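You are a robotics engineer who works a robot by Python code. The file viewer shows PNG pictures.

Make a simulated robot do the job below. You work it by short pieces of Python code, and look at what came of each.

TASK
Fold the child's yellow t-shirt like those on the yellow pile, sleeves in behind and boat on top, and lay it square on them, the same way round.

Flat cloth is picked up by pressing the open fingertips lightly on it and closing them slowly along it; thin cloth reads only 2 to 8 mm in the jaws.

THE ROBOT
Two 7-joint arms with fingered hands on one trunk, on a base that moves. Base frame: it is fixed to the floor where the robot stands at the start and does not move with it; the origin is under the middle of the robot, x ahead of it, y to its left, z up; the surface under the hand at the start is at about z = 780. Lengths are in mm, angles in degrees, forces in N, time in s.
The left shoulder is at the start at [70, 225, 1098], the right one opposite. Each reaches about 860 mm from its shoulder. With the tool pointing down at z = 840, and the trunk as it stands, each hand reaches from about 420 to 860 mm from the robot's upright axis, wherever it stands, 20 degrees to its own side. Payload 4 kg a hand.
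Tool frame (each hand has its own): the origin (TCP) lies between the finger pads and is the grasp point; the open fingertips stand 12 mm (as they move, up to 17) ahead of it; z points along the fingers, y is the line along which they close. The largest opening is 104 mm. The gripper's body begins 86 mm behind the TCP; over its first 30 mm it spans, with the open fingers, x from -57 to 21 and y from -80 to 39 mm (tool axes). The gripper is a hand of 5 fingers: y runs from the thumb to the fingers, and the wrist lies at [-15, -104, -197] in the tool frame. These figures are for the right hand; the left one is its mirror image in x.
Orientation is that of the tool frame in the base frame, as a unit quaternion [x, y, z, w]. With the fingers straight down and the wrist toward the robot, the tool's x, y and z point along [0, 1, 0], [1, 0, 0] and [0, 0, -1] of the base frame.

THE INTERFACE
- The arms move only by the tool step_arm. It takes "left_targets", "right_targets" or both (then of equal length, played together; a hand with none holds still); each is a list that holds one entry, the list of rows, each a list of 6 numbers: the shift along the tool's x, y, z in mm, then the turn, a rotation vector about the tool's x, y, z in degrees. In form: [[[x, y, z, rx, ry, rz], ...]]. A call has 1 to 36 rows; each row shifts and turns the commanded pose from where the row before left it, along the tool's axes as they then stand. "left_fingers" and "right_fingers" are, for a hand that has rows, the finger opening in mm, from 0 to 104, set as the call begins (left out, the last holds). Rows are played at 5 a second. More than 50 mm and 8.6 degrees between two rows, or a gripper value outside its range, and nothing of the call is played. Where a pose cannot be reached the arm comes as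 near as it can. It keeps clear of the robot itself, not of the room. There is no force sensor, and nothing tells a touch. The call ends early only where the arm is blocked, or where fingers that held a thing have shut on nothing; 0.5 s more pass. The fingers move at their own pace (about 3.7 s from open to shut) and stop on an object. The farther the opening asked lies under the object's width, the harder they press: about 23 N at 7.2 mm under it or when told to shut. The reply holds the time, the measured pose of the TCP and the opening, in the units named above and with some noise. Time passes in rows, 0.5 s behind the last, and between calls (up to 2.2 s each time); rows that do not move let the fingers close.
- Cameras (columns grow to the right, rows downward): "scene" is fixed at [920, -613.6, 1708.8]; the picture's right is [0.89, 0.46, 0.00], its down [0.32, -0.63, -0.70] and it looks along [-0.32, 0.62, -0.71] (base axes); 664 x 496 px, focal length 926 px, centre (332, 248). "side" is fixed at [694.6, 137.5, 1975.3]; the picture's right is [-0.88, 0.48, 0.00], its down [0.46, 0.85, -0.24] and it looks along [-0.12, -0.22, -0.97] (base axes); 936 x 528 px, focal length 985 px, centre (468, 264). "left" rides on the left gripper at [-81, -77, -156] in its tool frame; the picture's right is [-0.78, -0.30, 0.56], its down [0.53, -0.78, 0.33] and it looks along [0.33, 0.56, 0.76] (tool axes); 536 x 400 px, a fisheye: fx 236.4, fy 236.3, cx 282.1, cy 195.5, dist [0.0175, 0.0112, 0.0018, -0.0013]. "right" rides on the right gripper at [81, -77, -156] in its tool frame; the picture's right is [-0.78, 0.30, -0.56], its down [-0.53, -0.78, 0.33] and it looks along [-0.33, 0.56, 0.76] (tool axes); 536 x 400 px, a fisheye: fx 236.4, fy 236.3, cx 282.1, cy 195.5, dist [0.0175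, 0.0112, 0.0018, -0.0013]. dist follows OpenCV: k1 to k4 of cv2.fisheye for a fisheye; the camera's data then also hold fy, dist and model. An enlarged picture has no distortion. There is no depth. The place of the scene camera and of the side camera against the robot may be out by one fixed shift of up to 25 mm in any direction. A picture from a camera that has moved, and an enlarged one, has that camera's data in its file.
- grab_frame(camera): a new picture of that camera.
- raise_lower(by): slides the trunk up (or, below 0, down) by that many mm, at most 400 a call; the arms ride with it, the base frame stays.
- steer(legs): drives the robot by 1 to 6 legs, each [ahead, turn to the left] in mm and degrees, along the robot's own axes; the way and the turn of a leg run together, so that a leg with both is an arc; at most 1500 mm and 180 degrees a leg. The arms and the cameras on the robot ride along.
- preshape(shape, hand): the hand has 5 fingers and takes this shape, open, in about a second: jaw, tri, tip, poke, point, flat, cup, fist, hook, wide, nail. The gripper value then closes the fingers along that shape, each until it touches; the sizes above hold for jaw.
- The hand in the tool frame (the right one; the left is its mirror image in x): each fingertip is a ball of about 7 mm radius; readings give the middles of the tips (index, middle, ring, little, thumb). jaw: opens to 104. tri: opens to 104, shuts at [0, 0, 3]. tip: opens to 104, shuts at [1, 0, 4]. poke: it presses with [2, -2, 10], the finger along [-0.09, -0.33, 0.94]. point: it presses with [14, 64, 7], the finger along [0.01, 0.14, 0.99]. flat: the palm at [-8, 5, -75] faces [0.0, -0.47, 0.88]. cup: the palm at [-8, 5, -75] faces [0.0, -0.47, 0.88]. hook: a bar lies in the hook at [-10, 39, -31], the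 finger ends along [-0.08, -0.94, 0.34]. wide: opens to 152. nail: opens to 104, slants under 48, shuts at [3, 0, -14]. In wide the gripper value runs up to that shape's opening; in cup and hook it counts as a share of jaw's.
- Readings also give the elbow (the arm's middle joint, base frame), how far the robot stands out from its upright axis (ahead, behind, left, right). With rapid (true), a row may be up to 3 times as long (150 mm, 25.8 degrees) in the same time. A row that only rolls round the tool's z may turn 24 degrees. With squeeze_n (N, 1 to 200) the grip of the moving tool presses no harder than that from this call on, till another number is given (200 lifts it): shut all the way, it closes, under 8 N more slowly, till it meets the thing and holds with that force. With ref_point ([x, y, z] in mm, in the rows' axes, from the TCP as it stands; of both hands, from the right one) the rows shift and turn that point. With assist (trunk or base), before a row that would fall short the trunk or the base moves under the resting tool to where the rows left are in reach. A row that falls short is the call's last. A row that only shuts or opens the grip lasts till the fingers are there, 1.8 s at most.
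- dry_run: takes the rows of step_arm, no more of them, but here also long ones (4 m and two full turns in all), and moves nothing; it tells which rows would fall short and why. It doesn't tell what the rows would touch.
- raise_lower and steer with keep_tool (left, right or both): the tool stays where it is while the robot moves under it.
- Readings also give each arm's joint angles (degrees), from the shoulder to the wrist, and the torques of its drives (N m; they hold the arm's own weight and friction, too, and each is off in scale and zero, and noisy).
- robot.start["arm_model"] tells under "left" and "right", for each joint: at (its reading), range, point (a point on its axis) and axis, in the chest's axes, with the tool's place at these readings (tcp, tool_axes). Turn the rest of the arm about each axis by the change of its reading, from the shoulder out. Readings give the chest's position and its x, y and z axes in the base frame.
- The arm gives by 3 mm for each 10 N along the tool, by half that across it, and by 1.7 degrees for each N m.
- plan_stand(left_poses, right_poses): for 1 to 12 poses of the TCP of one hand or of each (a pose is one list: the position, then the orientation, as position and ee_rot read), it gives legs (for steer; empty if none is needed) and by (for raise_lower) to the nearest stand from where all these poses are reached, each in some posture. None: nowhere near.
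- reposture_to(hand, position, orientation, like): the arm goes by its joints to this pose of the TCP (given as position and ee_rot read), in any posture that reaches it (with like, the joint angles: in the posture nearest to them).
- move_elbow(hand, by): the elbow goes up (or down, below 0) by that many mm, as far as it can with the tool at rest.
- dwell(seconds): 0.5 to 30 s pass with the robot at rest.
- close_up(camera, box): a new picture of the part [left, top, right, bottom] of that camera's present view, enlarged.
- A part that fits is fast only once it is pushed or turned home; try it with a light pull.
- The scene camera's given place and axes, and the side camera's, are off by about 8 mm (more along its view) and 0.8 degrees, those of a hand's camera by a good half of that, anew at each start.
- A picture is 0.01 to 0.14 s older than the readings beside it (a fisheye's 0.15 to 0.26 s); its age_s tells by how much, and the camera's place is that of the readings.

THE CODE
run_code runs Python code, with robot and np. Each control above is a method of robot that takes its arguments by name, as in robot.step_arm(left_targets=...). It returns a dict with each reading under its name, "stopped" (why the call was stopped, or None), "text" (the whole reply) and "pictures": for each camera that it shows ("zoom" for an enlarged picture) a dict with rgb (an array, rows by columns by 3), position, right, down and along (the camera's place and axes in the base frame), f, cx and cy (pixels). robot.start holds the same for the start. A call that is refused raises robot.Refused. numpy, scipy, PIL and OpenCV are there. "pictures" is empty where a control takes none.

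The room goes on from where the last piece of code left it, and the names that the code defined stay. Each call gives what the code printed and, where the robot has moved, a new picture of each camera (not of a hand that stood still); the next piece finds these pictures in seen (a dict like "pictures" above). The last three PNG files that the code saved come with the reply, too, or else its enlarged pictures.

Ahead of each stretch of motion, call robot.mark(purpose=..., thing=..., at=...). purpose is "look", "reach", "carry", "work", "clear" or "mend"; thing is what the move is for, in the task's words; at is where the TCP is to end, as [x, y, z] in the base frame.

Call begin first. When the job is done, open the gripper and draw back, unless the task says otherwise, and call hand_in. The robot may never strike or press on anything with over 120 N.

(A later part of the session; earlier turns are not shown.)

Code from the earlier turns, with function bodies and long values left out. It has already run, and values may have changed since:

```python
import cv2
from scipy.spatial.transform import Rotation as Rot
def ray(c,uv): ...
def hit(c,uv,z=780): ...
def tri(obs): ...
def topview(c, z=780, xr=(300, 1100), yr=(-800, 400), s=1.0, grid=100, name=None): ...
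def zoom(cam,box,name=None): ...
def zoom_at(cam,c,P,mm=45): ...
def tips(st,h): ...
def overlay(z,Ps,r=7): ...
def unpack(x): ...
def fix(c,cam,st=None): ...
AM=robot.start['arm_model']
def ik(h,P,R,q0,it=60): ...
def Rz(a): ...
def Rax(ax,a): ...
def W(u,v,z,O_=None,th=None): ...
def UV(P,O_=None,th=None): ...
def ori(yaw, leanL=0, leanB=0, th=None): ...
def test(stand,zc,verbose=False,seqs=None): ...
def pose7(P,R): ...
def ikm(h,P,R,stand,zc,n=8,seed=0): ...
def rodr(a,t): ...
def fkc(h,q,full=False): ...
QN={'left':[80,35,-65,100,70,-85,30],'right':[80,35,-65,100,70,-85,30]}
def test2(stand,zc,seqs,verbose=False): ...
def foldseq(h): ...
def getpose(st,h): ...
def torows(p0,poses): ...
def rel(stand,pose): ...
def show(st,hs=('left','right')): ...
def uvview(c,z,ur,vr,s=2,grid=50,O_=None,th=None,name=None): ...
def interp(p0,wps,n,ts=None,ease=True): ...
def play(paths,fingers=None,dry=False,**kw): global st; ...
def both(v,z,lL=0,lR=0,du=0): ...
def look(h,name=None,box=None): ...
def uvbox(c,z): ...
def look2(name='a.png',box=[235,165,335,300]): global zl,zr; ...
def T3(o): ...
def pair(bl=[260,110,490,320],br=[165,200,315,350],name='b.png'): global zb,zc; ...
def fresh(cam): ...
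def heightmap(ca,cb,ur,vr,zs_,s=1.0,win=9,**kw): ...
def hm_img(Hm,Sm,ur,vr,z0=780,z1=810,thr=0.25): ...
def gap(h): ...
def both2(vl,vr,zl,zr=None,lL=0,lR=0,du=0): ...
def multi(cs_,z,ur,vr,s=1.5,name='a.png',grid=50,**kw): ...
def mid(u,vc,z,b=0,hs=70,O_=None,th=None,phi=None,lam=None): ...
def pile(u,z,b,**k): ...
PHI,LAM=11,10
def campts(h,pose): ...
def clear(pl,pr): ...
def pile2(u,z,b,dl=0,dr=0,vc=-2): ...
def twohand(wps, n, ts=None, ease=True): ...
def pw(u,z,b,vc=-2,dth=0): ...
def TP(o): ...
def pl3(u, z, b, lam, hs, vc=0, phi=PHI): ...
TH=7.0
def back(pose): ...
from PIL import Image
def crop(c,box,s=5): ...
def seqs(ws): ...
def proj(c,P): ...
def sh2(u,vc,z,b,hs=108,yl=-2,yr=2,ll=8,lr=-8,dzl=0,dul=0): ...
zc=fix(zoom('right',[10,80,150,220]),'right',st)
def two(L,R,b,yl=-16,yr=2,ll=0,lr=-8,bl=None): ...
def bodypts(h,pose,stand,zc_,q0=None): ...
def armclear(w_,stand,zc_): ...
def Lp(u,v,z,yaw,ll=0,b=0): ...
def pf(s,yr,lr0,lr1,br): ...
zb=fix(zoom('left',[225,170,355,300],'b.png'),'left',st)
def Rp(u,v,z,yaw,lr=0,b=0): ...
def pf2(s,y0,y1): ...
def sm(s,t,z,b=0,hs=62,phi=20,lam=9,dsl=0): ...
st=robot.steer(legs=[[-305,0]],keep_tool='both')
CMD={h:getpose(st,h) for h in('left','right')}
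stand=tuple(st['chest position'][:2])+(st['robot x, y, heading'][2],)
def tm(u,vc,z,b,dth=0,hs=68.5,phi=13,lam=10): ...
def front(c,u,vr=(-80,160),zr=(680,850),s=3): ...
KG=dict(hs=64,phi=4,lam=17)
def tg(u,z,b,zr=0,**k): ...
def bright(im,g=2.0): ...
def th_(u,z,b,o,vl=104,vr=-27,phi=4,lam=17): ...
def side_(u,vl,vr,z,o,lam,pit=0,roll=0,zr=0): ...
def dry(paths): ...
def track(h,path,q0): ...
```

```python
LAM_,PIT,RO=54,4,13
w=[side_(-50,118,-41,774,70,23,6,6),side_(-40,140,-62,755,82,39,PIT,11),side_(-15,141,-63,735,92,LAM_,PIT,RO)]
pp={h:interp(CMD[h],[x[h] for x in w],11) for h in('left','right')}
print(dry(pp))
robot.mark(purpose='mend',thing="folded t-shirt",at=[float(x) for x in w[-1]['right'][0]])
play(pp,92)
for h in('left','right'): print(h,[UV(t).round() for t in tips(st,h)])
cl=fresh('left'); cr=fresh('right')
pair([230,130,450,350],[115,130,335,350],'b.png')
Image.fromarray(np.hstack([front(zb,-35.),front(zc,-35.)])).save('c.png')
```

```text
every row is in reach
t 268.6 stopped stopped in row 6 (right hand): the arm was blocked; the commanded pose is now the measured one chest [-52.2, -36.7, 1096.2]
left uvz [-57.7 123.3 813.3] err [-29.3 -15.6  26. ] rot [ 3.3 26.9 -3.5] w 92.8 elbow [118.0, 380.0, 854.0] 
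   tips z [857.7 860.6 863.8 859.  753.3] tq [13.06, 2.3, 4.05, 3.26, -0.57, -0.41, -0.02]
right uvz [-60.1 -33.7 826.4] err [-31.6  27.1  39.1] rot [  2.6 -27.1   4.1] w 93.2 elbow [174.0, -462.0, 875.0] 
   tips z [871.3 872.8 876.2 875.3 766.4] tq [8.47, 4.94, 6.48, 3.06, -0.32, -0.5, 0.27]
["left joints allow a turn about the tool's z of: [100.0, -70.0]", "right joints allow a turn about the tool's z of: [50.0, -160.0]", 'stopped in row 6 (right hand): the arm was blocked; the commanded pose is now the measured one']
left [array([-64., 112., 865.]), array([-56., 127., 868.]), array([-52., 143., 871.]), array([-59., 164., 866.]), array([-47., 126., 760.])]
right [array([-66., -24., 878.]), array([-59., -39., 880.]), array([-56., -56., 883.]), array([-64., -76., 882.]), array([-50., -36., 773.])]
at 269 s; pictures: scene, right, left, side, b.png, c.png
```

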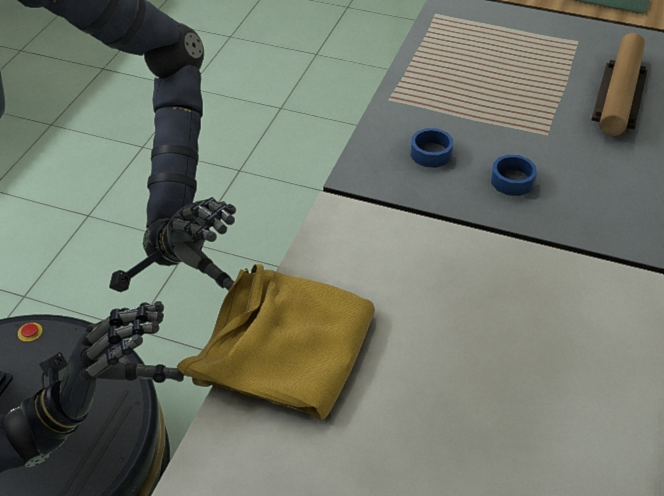

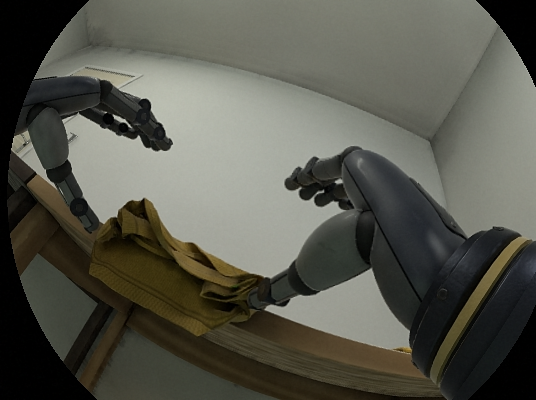

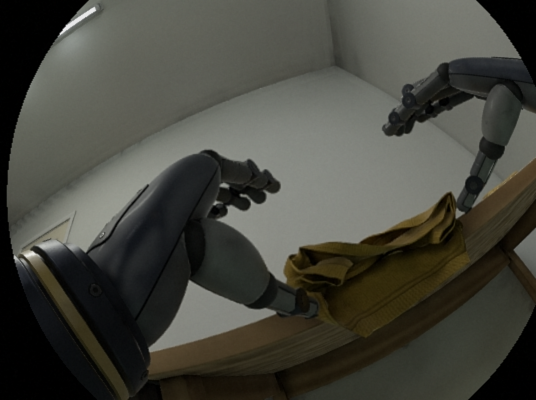

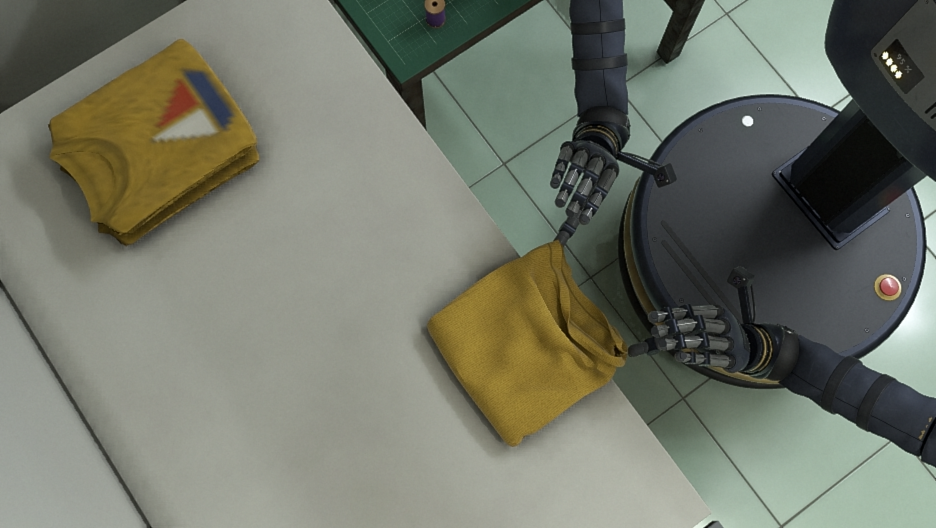

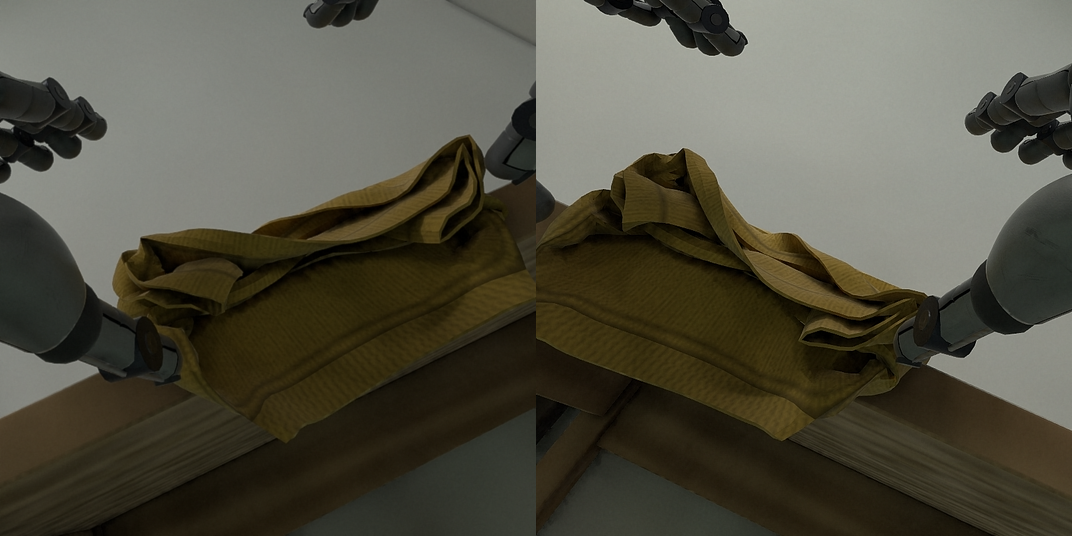

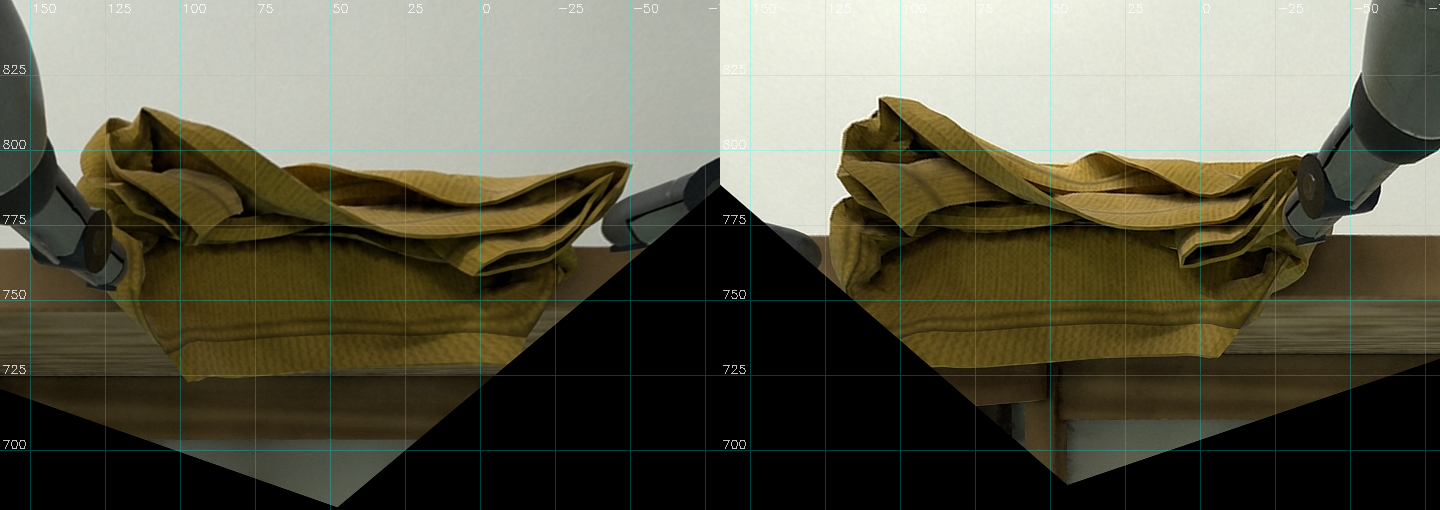

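```python
show(st); CMD={h:getpose(st,h) for h in('left','right')}
cs=fresh('side'); s0=robot.start['pictures']['side']
box=(320,0,720,180)
Image.fromarray(np.vstack([np.array(Image.fromarray(x['rgb']).crop(box).resize((1200,540),Image.LANCZOS)) for x in(s0,cs)])).save('a.png')
B=Rz(stand[2]);T=np.array([stand[0],stand[1],1096.])
q=np.array(st['right_joint angles'])
for i in(2,4,5,6,10):
    P,R=pp['right'][i]; q,e,mg,pts=ik('right',B.T@(P-T),B.T@R,q,12); pts=pts@B.T+T
    print(i+1,'elbow',pts[3].round(),'wrist',pts[5].round(),'mid',((pts[3]+pts[5])/2).round())
for z in(740,780,820): print(z,[hit(fix(s0,'side'),p,z).round() for p in[(404,84),(540,5),(340,5)]])
```

```text
t 268.6 stopped stopped in row 6 (right hand): the arm was blocked; the commanded pose is now the measured one base [-48.6, -38.9, 7.2] chest [-52.2, -36.7, 1096.2]
left [404.4, 55.3, 813.3] uv [-57.7 123.3 813.3] w 92.8 q [31.7, 34.2, -91.3, 91.3, -115.5, -79.3, 135.6] elbow [118.0, 380.0, 854.0]
right [421.2, -100.8, 826.4] uv [-60.1 -33.7 826.4] w 93.2 q [23.6, 46.0, -79.5, 95.8, -121.9, -77.8, 146.2] elbow [174.0, -462.0, 875.0]
3 elbow [ 177. -457.  871.] wrist [ 276. -222.  694.] mid [ 227. -340.  783.]
5 elbow [ 195. -470.  896.] wrist [ 302. -262.  691.] mid [ 249. -366.  794.]
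6 elbow [ 211. -470.  910.] wrist [ 320. -279.  690.] mid [ 265. -375.  800.]
7 elbow [ 228. -465.  919.] wrist [ 337. -290.  687.] mid [ 283. -377.  803.]
11 elbow [ 273. -430.  933.] wrist [ 397. -308.  676.] mid [ 335. -369.  804.]
740 [array([ 496., -401.,  740.]), array([ 278., -416.,  740.]), array([ 519., -547.,  740.])]
780 [array([ 503., -384.,  780.]), array([ 291., -398.,  780.]), array([ 525., -525.,  780.])]
820 [array([ 509., -366.,  820.]), array([ 305., -380.,  820.]), array([ 530., -502.,  820.])]
at 269 s; pictures: a.png
```

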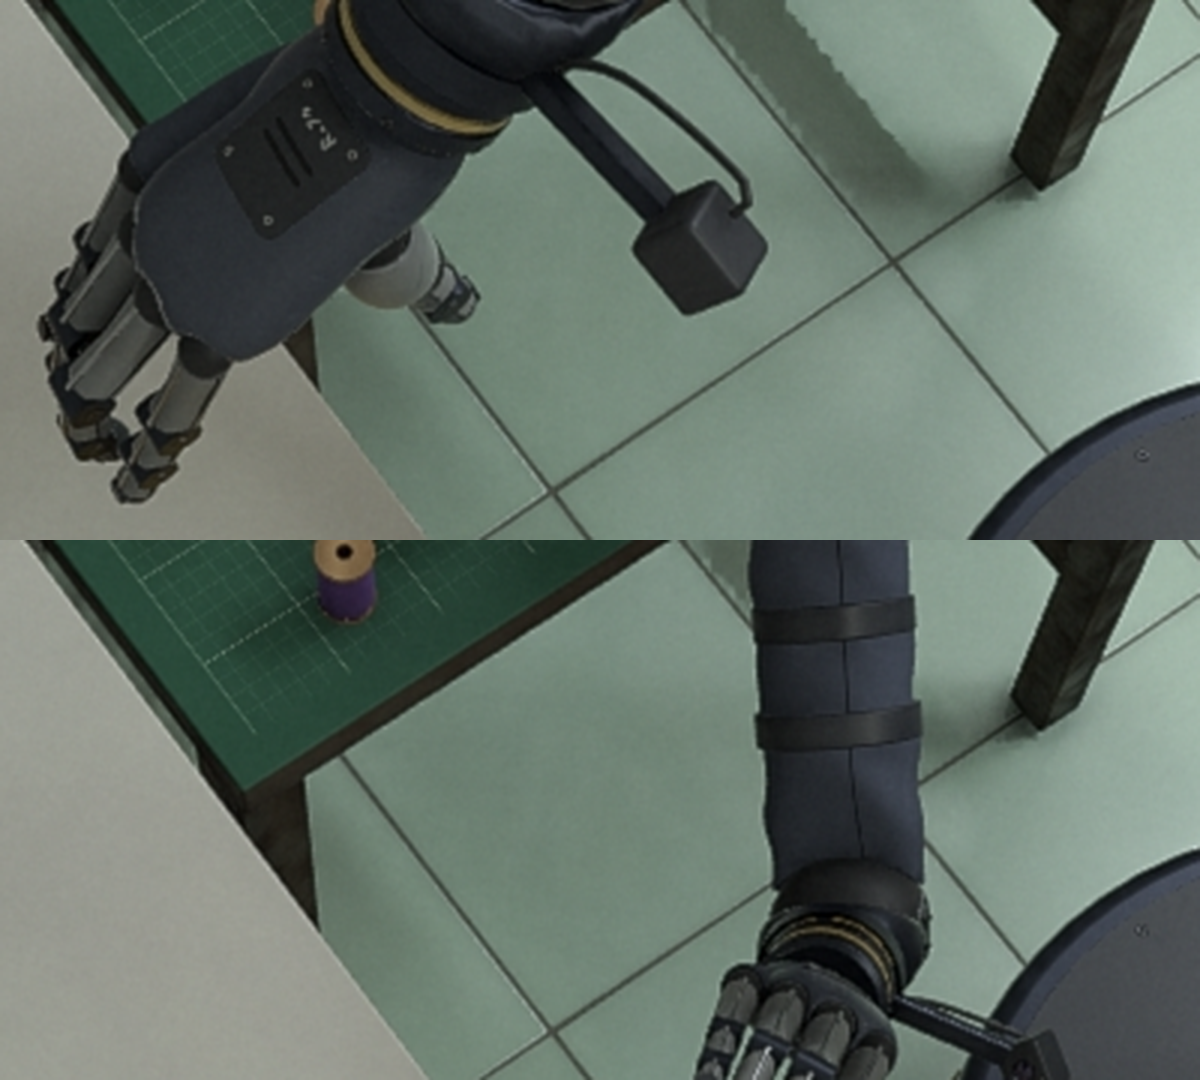

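```python
sp=robot.start['pictures']
Image.fromarray(np.hstack([sp['left']['rgb'],sp['right']['rgb']])).resize((1608,600),Image.LANCZOS).save('a.png')
print(sp['left']['position'],sp['right']['position'])
zt=fix(zoom('side',[320,0,600,140],'b.png'),'side')
def realpts(h):
    A=np.array(st['chest axes']).T; T=np.array(st['chest position']); p,r,pts,axs=fkc(h,np.array(st[h+'_joint angles']),True); return pts@A.T+T
print(realpts('right').round())
```

```text
[ 439.9  137.8 1212.1] [ 482.3 -124.1 1235.7]
[[  36. -182. 1097.]
 [  45. -251. 1097.]
 [  81. -319. 1034.]
 [ 173. -461.  876.]
 [ 213. -394.  811.]
 [ 281. -226.  704.]
 [ 313. -201.  741.]]
at 269 s; pictures: a.png, b.png
```

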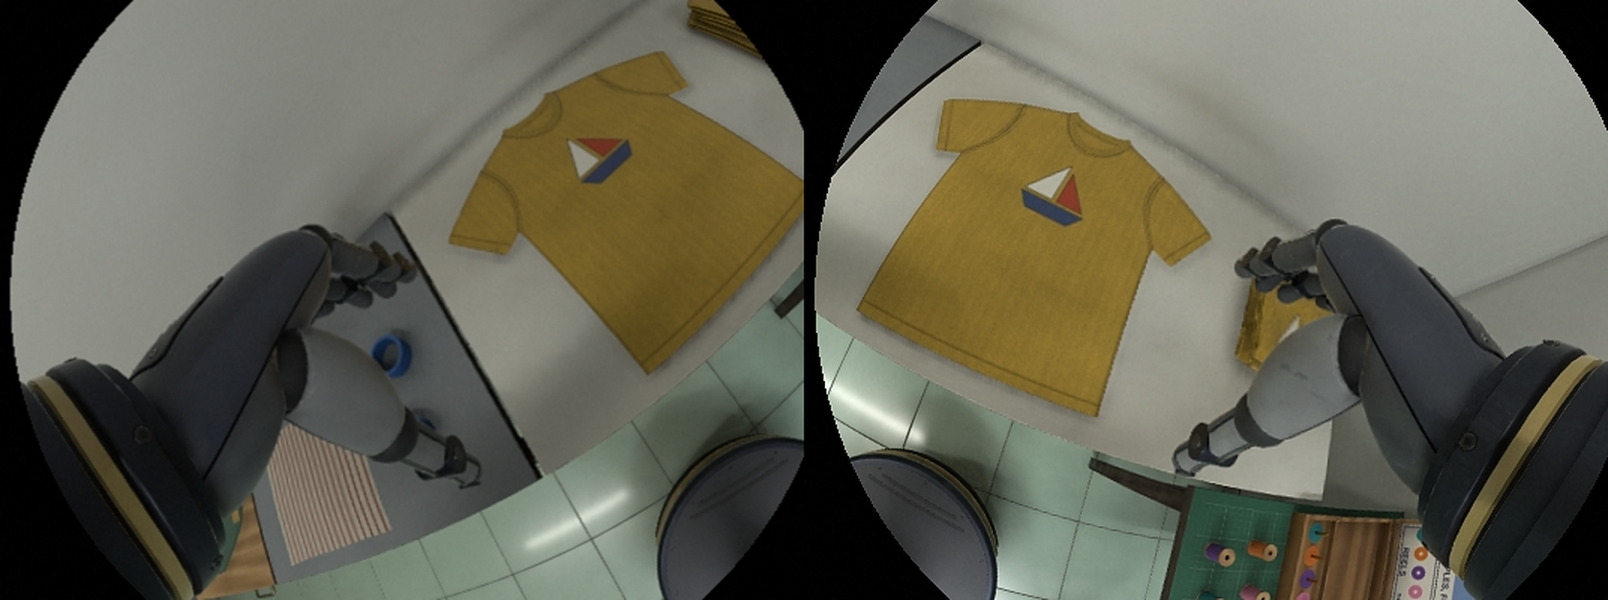

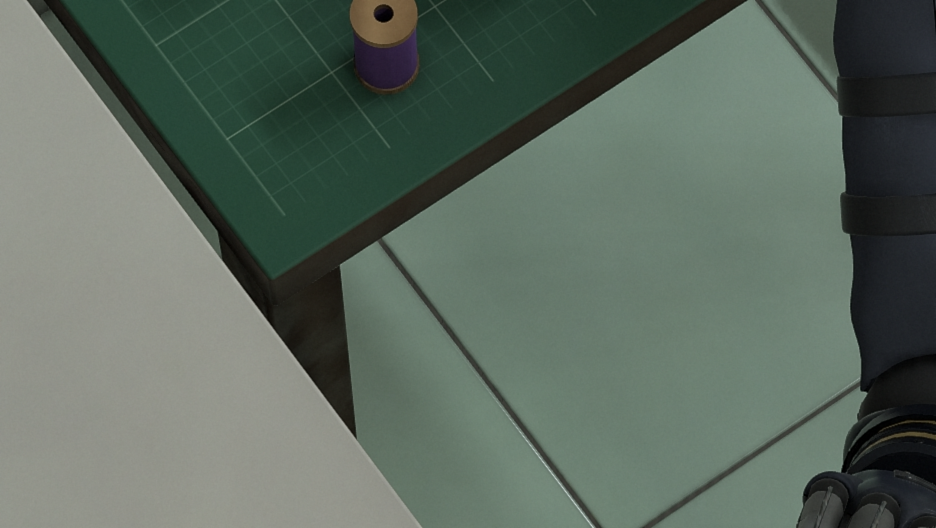

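```python
import inspect
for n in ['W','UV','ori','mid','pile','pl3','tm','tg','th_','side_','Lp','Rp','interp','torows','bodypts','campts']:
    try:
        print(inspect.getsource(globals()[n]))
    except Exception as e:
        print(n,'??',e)
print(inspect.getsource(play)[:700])
show(st)
ims={c:fresh(c) for c in ['scene','side','left','right']}
Image.fromarray(ims['scene']['rgb']).save('a.png'); Image.fromarray(ims['side']['rgb']).save('b.png'); Image.fromarray(np.hstack([ims['left']['rgb'],ims['right']['rgb']])).save('c.png')
```

```text
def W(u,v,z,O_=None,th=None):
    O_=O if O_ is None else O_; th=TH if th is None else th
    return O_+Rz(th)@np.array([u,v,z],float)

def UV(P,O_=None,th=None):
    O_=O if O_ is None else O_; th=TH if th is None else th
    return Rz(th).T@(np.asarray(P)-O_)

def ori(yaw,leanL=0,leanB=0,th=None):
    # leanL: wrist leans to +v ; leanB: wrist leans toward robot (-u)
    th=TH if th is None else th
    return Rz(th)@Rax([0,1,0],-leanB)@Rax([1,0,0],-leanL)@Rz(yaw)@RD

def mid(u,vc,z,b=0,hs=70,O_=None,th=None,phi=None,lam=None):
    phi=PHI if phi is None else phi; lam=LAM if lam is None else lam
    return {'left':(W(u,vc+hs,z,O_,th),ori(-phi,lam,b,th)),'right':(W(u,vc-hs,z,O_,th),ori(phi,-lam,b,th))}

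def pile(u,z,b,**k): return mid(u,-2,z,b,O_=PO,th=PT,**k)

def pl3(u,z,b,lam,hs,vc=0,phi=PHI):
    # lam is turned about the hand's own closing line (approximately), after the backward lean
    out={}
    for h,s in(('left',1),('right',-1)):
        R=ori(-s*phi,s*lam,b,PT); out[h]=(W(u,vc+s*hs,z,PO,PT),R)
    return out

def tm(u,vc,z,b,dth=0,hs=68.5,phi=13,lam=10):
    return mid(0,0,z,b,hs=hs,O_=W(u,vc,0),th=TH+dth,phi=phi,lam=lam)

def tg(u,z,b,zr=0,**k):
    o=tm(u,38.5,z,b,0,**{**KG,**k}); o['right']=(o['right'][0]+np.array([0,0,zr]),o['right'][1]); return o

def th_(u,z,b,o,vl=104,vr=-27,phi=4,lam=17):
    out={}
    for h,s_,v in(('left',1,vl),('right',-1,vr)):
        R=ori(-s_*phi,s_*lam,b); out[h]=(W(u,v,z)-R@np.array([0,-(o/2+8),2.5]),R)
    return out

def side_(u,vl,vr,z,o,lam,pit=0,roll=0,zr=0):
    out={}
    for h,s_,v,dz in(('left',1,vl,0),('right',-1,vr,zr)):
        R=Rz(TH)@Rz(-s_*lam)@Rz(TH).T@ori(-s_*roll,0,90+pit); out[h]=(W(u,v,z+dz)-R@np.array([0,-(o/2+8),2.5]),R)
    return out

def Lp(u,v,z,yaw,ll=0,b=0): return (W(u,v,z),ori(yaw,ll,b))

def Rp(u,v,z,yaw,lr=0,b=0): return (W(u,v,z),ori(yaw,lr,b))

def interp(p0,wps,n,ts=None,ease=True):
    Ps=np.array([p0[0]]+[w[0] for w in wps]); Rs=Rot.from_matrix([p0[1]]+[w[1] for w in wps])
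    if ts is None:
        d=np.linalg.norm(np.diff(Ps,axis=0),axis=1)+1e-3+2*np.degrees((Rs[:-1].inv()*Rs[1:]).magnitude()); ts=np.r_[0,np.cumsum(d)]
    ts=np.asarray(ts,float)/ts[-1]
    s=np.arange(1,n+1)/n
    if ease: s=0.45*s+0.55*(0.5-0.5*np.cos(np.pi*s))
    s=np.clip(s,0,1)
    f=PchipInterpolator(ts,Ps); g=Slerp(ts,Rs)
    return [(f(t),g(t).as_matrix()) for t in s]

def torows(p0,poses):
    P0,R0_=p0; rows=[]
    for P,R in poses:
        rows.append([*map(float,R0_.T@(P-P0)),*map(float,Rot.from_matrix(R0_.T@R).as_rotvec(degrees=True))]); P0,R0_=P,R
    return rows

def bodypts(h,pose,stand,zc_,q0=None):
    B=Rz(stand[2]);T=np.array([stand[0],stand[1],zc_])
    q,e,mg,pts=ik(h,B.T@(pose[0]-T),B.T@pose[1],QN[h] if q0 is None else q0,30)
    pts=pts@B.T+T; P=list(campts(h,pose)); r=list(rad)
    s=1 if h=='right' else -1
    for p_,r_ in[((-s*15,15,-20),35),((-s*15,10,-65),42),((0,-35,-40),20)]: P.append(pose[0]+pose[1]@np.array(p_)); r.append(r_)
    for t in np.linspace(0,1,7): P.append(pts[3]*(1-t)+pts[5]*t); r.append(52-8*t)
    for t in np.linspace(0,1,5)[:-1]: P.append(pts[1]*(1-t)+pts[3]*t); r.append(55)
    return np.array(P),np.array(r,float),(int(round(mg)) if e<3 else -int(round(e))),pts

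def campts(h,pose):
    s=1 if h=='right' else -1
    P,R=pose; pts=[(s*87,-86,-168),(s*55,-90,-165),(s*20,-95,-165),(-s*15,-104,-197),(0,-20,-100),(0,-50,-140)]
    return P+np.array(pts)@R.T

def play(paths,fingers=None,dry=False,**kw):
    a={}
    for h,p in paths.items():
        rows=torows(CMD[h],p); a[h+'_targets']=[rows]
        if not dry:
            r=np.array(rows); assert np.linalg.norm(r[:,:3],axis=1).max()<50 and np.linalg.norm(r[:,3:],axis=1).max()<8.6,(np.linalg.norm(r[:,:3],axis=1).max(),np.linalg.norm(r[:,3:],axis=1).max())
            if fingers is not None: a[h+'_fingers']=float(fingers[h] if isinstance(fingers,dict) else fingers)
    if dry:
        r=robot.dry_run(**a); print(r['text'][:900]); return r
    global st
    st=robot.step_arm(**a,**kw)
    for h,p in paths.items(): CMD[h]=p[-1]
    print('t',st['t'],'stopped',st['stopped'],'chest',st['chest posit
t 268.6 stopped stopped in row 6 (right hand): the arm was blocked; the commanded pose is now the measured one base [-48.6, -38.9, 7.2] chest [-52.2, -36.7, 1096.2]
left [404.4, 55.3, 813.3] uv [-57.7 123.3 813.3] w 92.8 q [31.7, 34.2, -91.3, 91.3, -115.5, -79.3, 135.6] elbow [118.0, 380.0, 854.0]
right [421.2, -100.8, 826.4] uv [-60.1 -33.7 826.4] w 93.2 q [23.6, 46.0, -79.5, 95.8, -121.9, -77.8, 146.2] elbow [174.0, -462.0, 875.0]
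at 269 s; pictures: a.png, b.png, c.png
```

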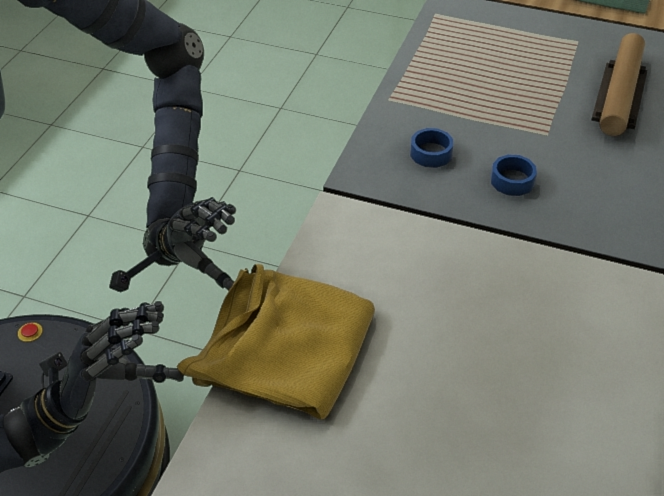

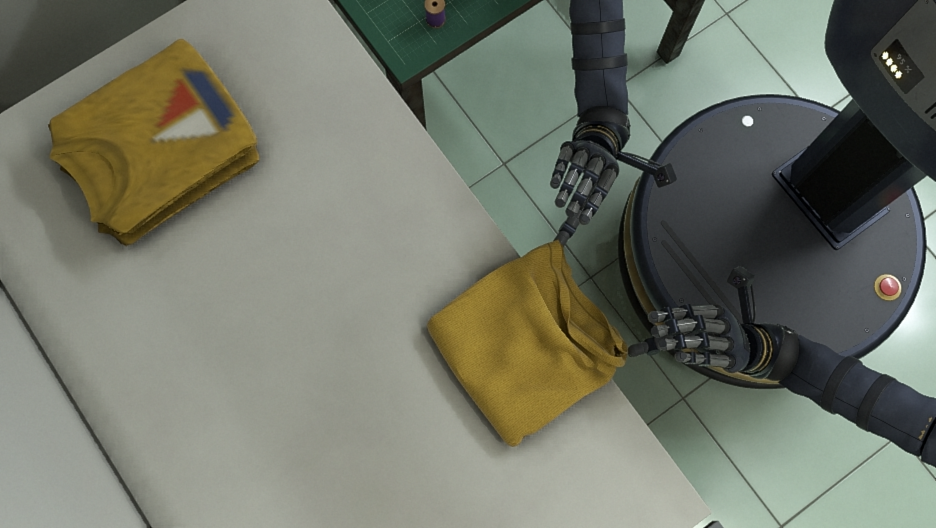

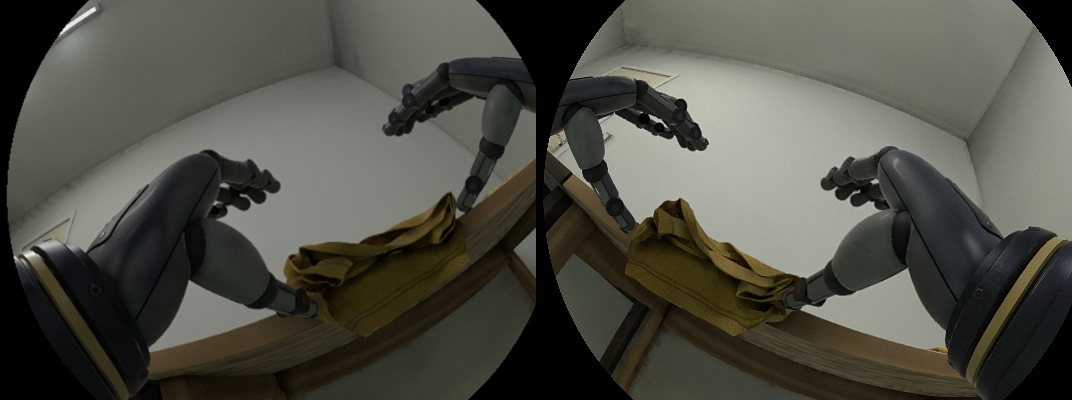

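```python
za=fix(zoom('side',[410,210,680,460]),'side'); zs=fix(zoom('scene',[150,230,400,440]),'scene')
Image.fromarray(np.hstack([cv2.resize(za['rgb'],(760,704)),cv2.resize(zs['rgb'],(838,704))])).save('a.png')
pair([260,160,490,360],[60,170,290,370],'b.png')
Image.fromarray(bright(np.hstack([zb['rgb'],zc['rgb']]))).save('b.png')
zp=fix(zoom('side',[30,20,290,260]),'side'); Image.fromarray(zp['rgb']).save('c.png')
print(za['rgb'].shape,zb['rgb'].shape)
for h in('left','right'): print(h,np.array([UV(t) for t in tips(st,h)]).round(), np.array([UV(p) for p in realpts(h)]).round())
print(KG,PHI,LAM,QN)
```

```text
(528, 936, 3) (536, 536, 3)
left [[-64. 112. 865.]
 [-56. 127. 868.]
 [-52. 143. 871.]
 [-59. 164. 866.]
 [-47. 126. 760.]] [[-452.  243. 1096.]
 [-453.  313. 1096.]
 [-410.  368. 1026.]
 [-303.  481.  854.]
 [-268.  409.  793.]
 [-212.  232.  693.]
 [-177.  210.  730.]]
right [[-66. -24. 878.]
 [-59. -39. 880.]
 [-56. -56. 883.]
 [-64. -76. 882.]
 [-50. -36. 773.]] [[-452.  -67. 1097.]
 [-452. -137. 1097.]
 [-424. -209. 1034.]
 [-351. -361.  876.]
 [-303. -300.  811.]
 [-214. -141.  704.]
 [-180. -120.  741.]]
{'hs': 64, 'phi': 4, 'lam': 17} 11 10 {'left': [80, 35, -65, 100, 70, -85, 30], 'right': [80, 35, -65, 100, 70, -85, 30]}
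at 269 s; pictures: a.png, b.png, c.png
```

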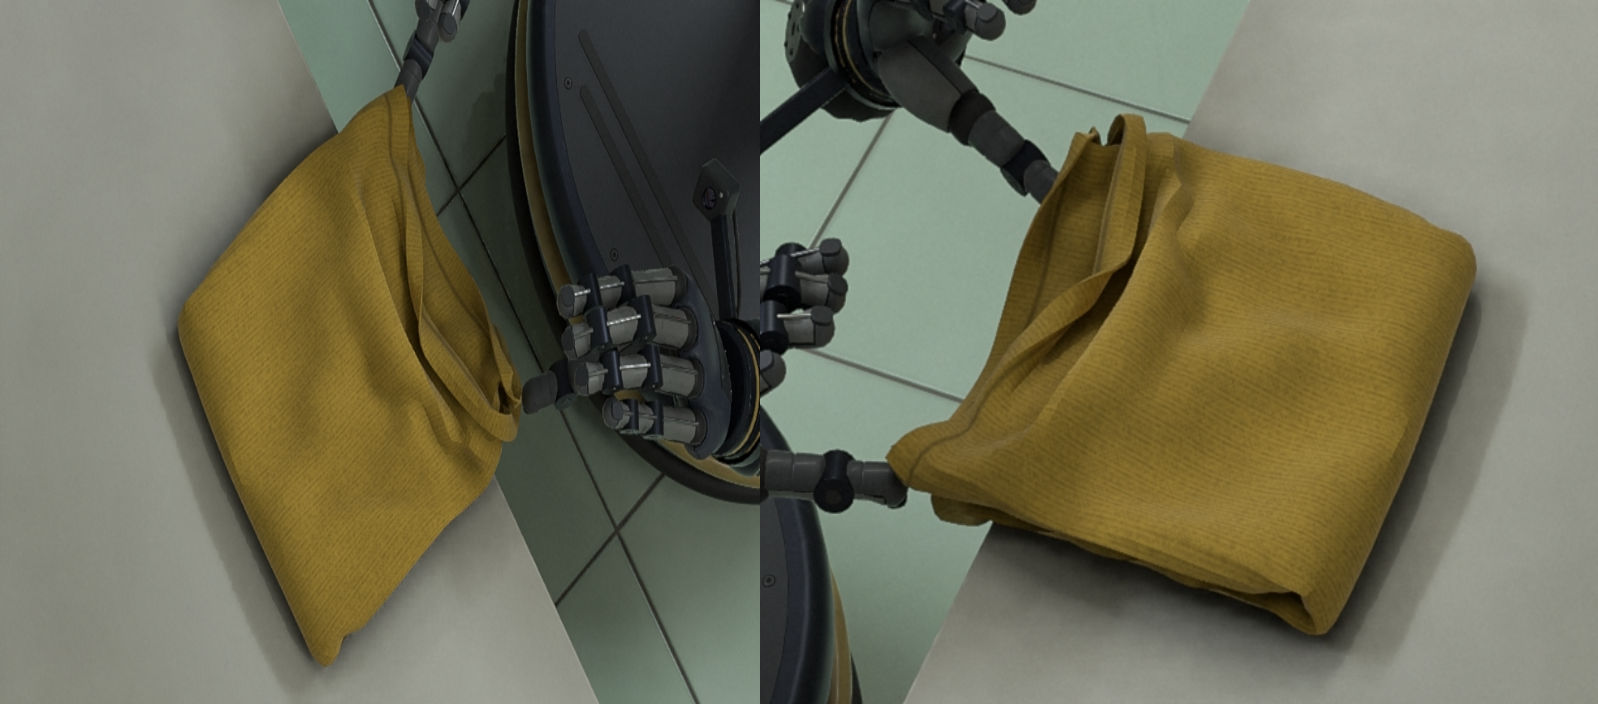

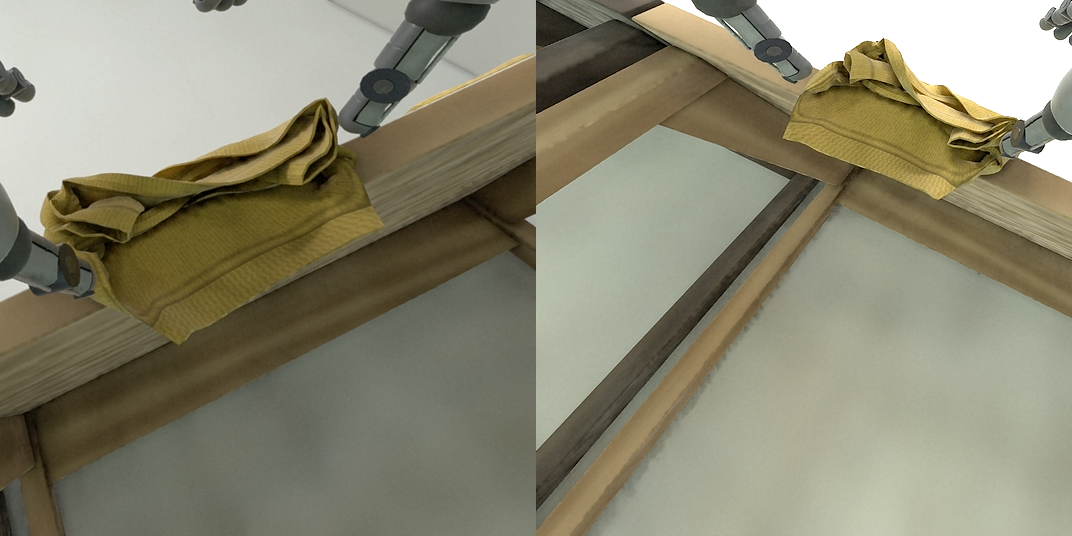

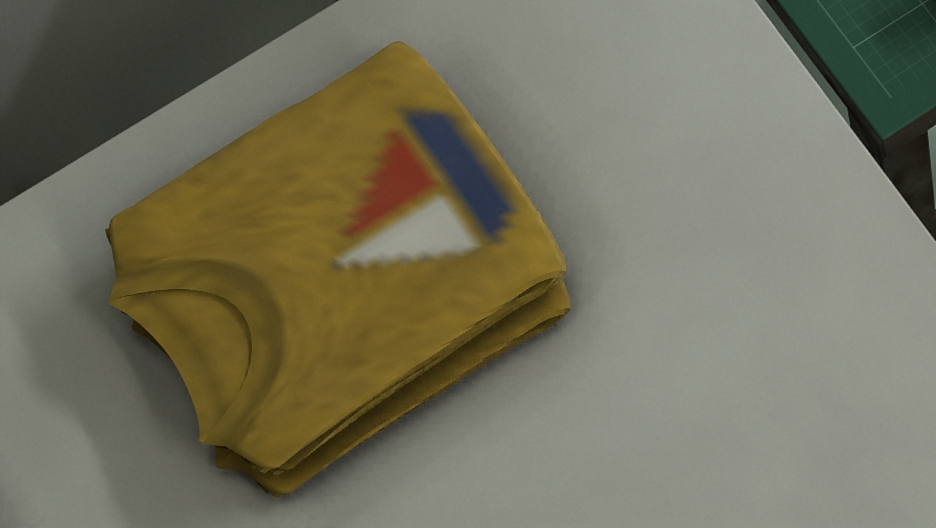

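```python
print(np.array(AM['right']['range']))
def chestfr(dz=0):
    A=np.array(st['chest axes']).T; T=np.array(st['chest position'],float)+[0,0,dz]; return A,T
def sideclear(pts):
    # min centre-line distance from forearm/upper arm to the side table's top slab
    P=np.array([pts[3]*(1-t)+pts[5]*t for t in np.linspace(0,1,21)]+[pts[1]*(1-t)+pts[3]*t for t in np.linspace(0,1,8)])
    ye=-385+(P[:,0]-503)*15/213
    dy=np.maximum(P[:,1]-ye,0); dx=np.maximum(P[:,0]-510,0); dz=np.maximum(np.maximum(P[:,2]-780.5,750-P[:,2]),0)
    return np.sqrt(dx**2+dy**2+dz**2).min()
def ikz(h,P,R,q0,ez,A,T,it=60):
    rg=np.array(AM[h]['range']); q=np.array(q0,float); Pc=A.T@(P-T); Rc=A.T@R
    for i in range(it):
        p,r,pts,axs=fkc(h,q,True)
        e=np.r_[(Pc-p)/300,Rot.from_matrix(Rc@r.T).as_rotvec(),(ez-T[2]-pts[3][2])/300]
        Je=np.zeros(7); Je[:3]=np.cross(axs[:3],pts[3]-pts[:3])[:,2]/300
        J=np.vstack([np.cross(axs,p-pts).T/300,axs.T,Je])
        dq=J.T@np.linalg.solve(J@J.T+1e-3*np.eye(7),e); dq*=min(1,0.2/max(abs(dq).max(),1e-9))
        q=np.clip(q+np.degrees(dq),rg[:,0]+0.5,rg[:,1]-0.5)
    p,r,pts,axs=fkc(h,q,True)
    err=np.linalg.norm(Pc-p)+300*np.linalg.norm(Rot.from_matrix(Rc@r.T).as_rotvec())+abs(ez-T[2]-pts[3][2])
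    return q,err,np.minimum(q-rg[:,0],rg[:,1]-q).min(),pts@A.T+T
print('now',sideclear(realpts('right')))
q0=st['right_joint angles']
for name,w in [('now',CMD),('out',side_(-14,141,-63,735,92,54,4,13)),('in',side_(-12,104,-26,734,92,54,4,13)),('up',side_(-12,104,-26,782,92,54,4,13))]:
    for dz in(0,60,120):
        A,T=chestfr(dz); o=[]
        for ez in range(860,1080,30):
            q,e,mg,pts=ikz('right',*w['right'],q0,ez,A,T)
            if e<4: o.append('%d: clr %d mg %d q567 %s'%(ez,sideclear(pts),mg,q[4:].round().astype(int)))
        print(name,dz,' | '.join(o))
```

```text
[[ -66.  170.]
 [ -23.  147.]
 [-147.  147.]
 [   2.  144.]
 [-164.  164.]
 [-115.  115.]
 [-172.  172.]]
now 44.033207212697405
now 0 860: clr 38 mg 22 q567 [-128  -73  150] | 890: clr 52 mg 28 q567 [-117  -83  143] | 920: clr 69 mg 21 q567 [-107  -94  139] | 950: clr 92 mg 9 q567 [ -97 -106  137]
now 60 860: clr 70 mg 2 q567 [-155  -70  170] | 890: clr 68 mg 15 q567 [-135  -78  157] | 920: clr 77 mg 23 q567 [-120  -88  149] | 950: clr 94 mg 14 q567 [-106 -101  144]
now 120 920: clr 104 mg 5 q567 [-145  -84  166] | 950: clr 106 mg 16 q567 [-122  -95  156] | 980: clr 123 mg 5 q567 [ -99 -109  151]
out 0 950: clr 46 mg 0 q567 [-113 -103  172]
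out 60 
out 120 
in 0 950: clr 75 mg 4 q567 [-109 -103  168]
in 60 
in 120 
up 0 950: clr 65 mg 0 q567 [-124  -86  171] | 980: clr 79 mg 5 q567 [-113  -95  167]
up 60 980: clr 85 mg 0 q567 [-120  -96  172] | 1010: clr 100 mg 3 q567 [-101 -109  167]
up 120
at 269 s; pictures: none, as the robot has not moved
```

```python
zb=fix(zoom('left',[380,110,500,250]),'left',st); zc=fix(zoom('right',[10,130,150,270]),'right',st)
Image.fromarray(bright(np.hstack([zb['rgb'],zc['rgb']]))).save('a.png')
zd=fix(zoom('left',[260,220,380,345]),'left',st); ze=fix(zoom('right',[170,225,290,345]),'right',st)
Image.fromarray(bright(np.hstack([zd['rgb'],ze['rgb']]))).save('b.png')
zf=fix(zoom('left',[380,180,490,290]),'left',st); zg=fix(zoom('right',[70,190,180,300]),'right',st)
Image.fromarray(bright(np.hstack([zf['rgb'],zg['rgb']]))).save('c.png')
print(zb['rgb'].shape,zc['rgb'].shape,zd['rgb'].shape,ze['rgb'].shape,zf['rgb'].shape)
```

```text
(536, 536, 3) (536, 536, 3) (536, 536, 3) (536, 536, 3) (536, 536, 3)
at 269 s; pictures: a.png, b.png, c.png
```

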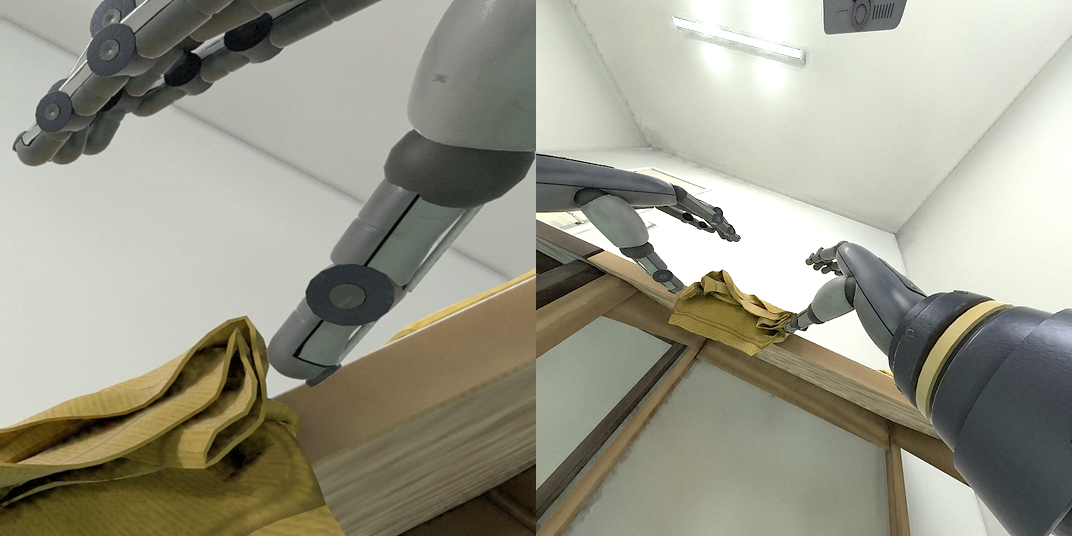

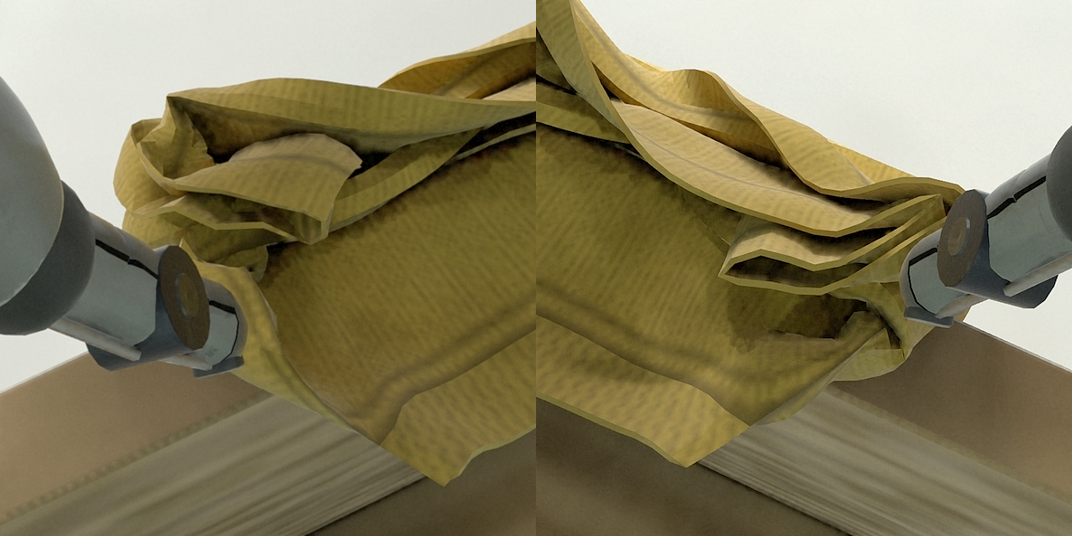

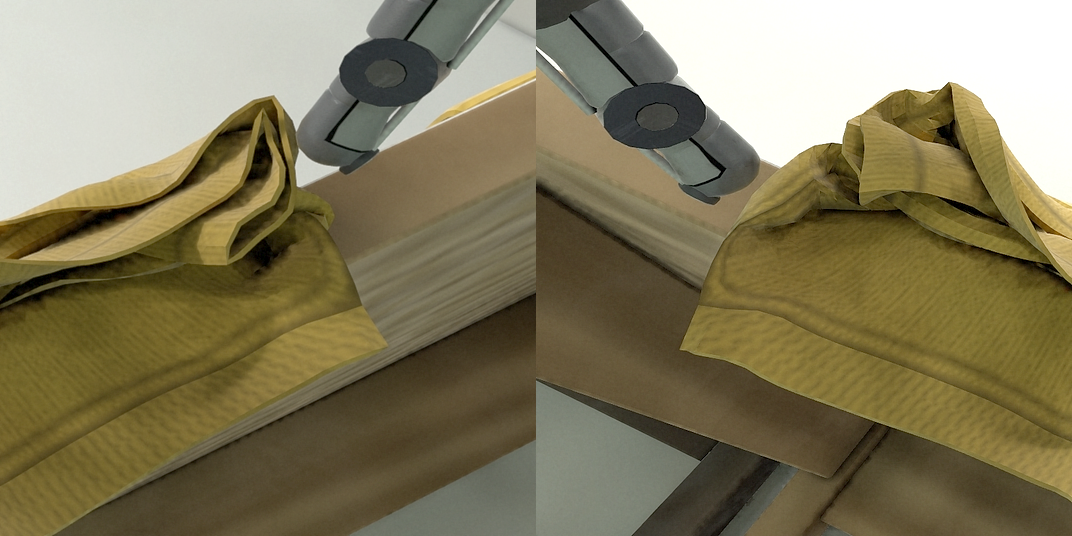

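```python
for n,o in [('L collar tip',[(zd,(444,487)),(zg,(145,350))]),('R collar tip',[(zf,(388,346)),(ze,(150,465))]),('L seam',[(zd,(381,444)),(zg,(164,305))]),('R seam',[(zf,(361,305)),(ze,(213,425))]),
 ('L sh',[(zd,(245,268)),(zg,(302,145))]),('L sh2',[(zd,(248,272)),(zg,(213,210))]),('R sh',[(zf,(333,215)),(ze,(369,350))]),('R hem',[(zf,(273,97)),(ze,(420,188))]),('R flap',[(zf,(230,264)),(ze,(186,275))]),('L flap',[(zd,(318,243)),(zg,(324,200))]),('L hem',[(zd,(168,97)),(zg,(415,83))])]:
    print(n,T3(o))
P,R=getpose(st,'right')
p,e=tri([(zf,(386,73)),(ze,(422,235))]); print('R thumb IP disc',R.T@(p-P),e,UV(p))
p,e=tri([(zb,(458,165)),(ims['right'],(286,272))]); print('R thumb MP',R.T@(p-P),e,UV(p))
P,R=getpose(st,'left')
p,e=tri([(zd,(182,297)),(zg,(120,117))]); print('L thumb IP disc',R.T@(p-P),e,UV(p))
print(st['right_fingertips'],st['left_fingertips'])
print(Rz(TH).T@getpose(st,'right')[1], Rz(TH).T@getpose(st,'left')[1])
```

```text
L collar tip (array([-39.7,  98.2, 724. ]), [1.6, 1.6])
R collar tip (array([-41.4,  -7. , 729.3]), [1.5, 1.5])
L seam (array([-38.8, 104.5, 733.1]), [1.6, 1.6])
R seam (array([-37.7, -13.4, 738.7]), [1.4, 1.4])
L sh (array([-38. , 113. , 775.7]), [6.9, 6.9])
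L sh2 (array([-44.7, 113.1, 761. ]), [4.4, 4.4])
R sh (array([-30.3, -34.9, 761.4]), [2.0, 2.0])
R hem (array([-54.1, -32.2, 788.1]), [1.6, 1.6])
R flap (array([-39.9,   4.8, 758.5]), [1.7, 1.7])
L flap (array([-35.8,  96.7, 769.9]), [2.1, 2.1])
L hem (array([-26.7, 112. , 819.7]), [1.4, 1.4])
R thumb IP disc [ 10.7 -51.1 -20.5] [1.2, 1.2] [-75.7 -36.1 772.6]
R thumb MP [ 19.6 -44.8 -55.4] [0.5, 0.5] [-111.4  -43.4  774.2]
L thumb IP disc [ -8.3 -50.8 -17.8] [1.2, 1.2] [-70.  127.4 760.4]
[[5.8, 52.7, 4.1], [-10.5, 52.4, 4.0], [-28.1, 54.3, -0.2], [-42.1, 53.6, -16.8], [-0.4, -54.0, 2.8]] [[-6.2, 52.4, 4.0], [10.3, 53.2, 4.8], [27.2, 54.7, 1.2], [42.1, 49.5, -14.5], [0.6, -54.1, 3.5]]
[[-0.4 -0.1  0.9]
 [ 0.9  0.1  0.4]
 [-0.1  1.   0.1]] [[ 0.4 -0.1  0.9]
 [ 0.9 -0.1 -0.4]
 [ 0.1  1.   0.1]]
at 269 s; pictures: none, as the robot has not moved
```

```python
def hp(h,u,v,z,lam,b,phi=0,O_=None,th=None):
    s=1 if h=='left' else -1
    return (W(u,v,z,O_,th),ori(-s*phi,s*lam,b,th))
for h in('left','right'):
    P,R=getpose(st,h); Rl=Rz(TH).T@R
    print(h,'yaw',np.degrees(np.arctan2(Rl[1,2],Rl[0,2])),'pitch',np.degrees(np.arcsin(Rl[2,2])),'roll',np.degrees(np.arcsin(Rl[2,0])))
    print((Rz(TH).T@hp(h,0,0,0,35,85,4)[1]).round(2))
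for lam in(28,34,40):
  for b in(80,87):
    for phi in(-8,0,8):
      out=[]
      for dz in(0,40):
        A,T=chestfr(dz); best=None
        for ez in range(880,1040,15):
            r=[ikz('right',*p,q0,ez,A,T,40) for p in(hp('right',-50,-52,797,lam,b,phi),hp('right',-17,-28,797,lam,b,phi))]
            if max(x[1] for x in r)<4:
                c=min(sideclear(x[3]) for x in r); m=min(x[2] for x in r); sc=min((c-45)/2,m)
                if best is None or sc>best[0]: best=(sc,ez,int(c),int(m),r[0][0][4:].round().astype(int).tolist())
        out.append(best[1:] if best else None)
      print(lam,b,phi,out)
```

```text
left yaw -26.874181337059596 pitch 5.5139737833609095 roll 7.112191925341663
[[ 0.6  0.1  0.8]
 [ 0.8 -0.1 -0.6]
 [ 0.   1.  -0.1]]
right yaw 26.787035312107612 pitch 5.982677485858988 roll -6.340828649311455
[[-0.6  0.1  0.8]
 [ 0.8  0.1  0.6]
 [-0.   1.  -0.1]]
28 80 -8 [(955, 88, 16, [-83, -98, 152]), (940, 80, 16, [-95, -87, 155])]
28 80 0 [(955, 79, 19, [-89, -93, 147]), (970, 90, 19, [-90, -95, 151])]
28 80 8 [(970, 80, 14, [-90, -93, 143]), (970, 81, 23, [-96, -90, 146])]
28 87 -8 [(940, 80, 13, [-88, -102, 152]), (940, 81, 15, [-95, -97, 156])]
28 87 0 [(940, 71, 18, [-95, -97, 147]), (955, 84, 15, [-94, -100, 151])]
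28 87 8 [(955, 73, 15, [-95, -97, 142]), (955, 74, 20, [-101, -94, 146])]
34 80 -8 [(955, 76, 12, [-89, -92, 158]), (955, 77, 9, [-96, -88, 162])]
34 80 0 [(970, 77, 13, [-90, -94, 154]), (970, 78, 13, [-96, -91, 158])]
34 80 8 [(970, 68, 16, [-97, -89, 150]), (985, 79, 15, [-96, -93, 153])]
34 87 -8 [(955, 80, 12, [-89, -103, 158]), (955, 81, 8, [-94, -99, 162])]
34 87 0 [(955, 70, 15, [-95, -98, 153]), (955, 72, 13, [-101, -95, 157])]
34 87 8 [(970, 72, 9, [-95, -100, 148]), (970, 74, 17, [-100, -97, 152])]
40 80 -8 [(955, 65, 5, [-95, -87, 166]), (970, 76, 2, [-96, -90, 169])]
40 80 0 [(970, 66, 9, [-96, -90, 161]), (985, 77, 6, [-95, -94, 164])]
40 80 8 [(985, 67, 8, [-97, -93, 157]), (985, 69, 10, [-102, -91, 160])]
40 87 -8 [(955, 68, 6, [-95, -97, 164]), (970, 80, 2, [-93, -102, 168])]
40 87 0 [(970, 71, 8, [-95, -101, 159]), (970, 72, 7, [-100, -98, 163])]
40 87 8 [(970, 62, 11, [-101, -96, 155]), (970, 64, 11, [-106, -95, 159])]
at 269 s; pictures: none, as the robot has not moved
```

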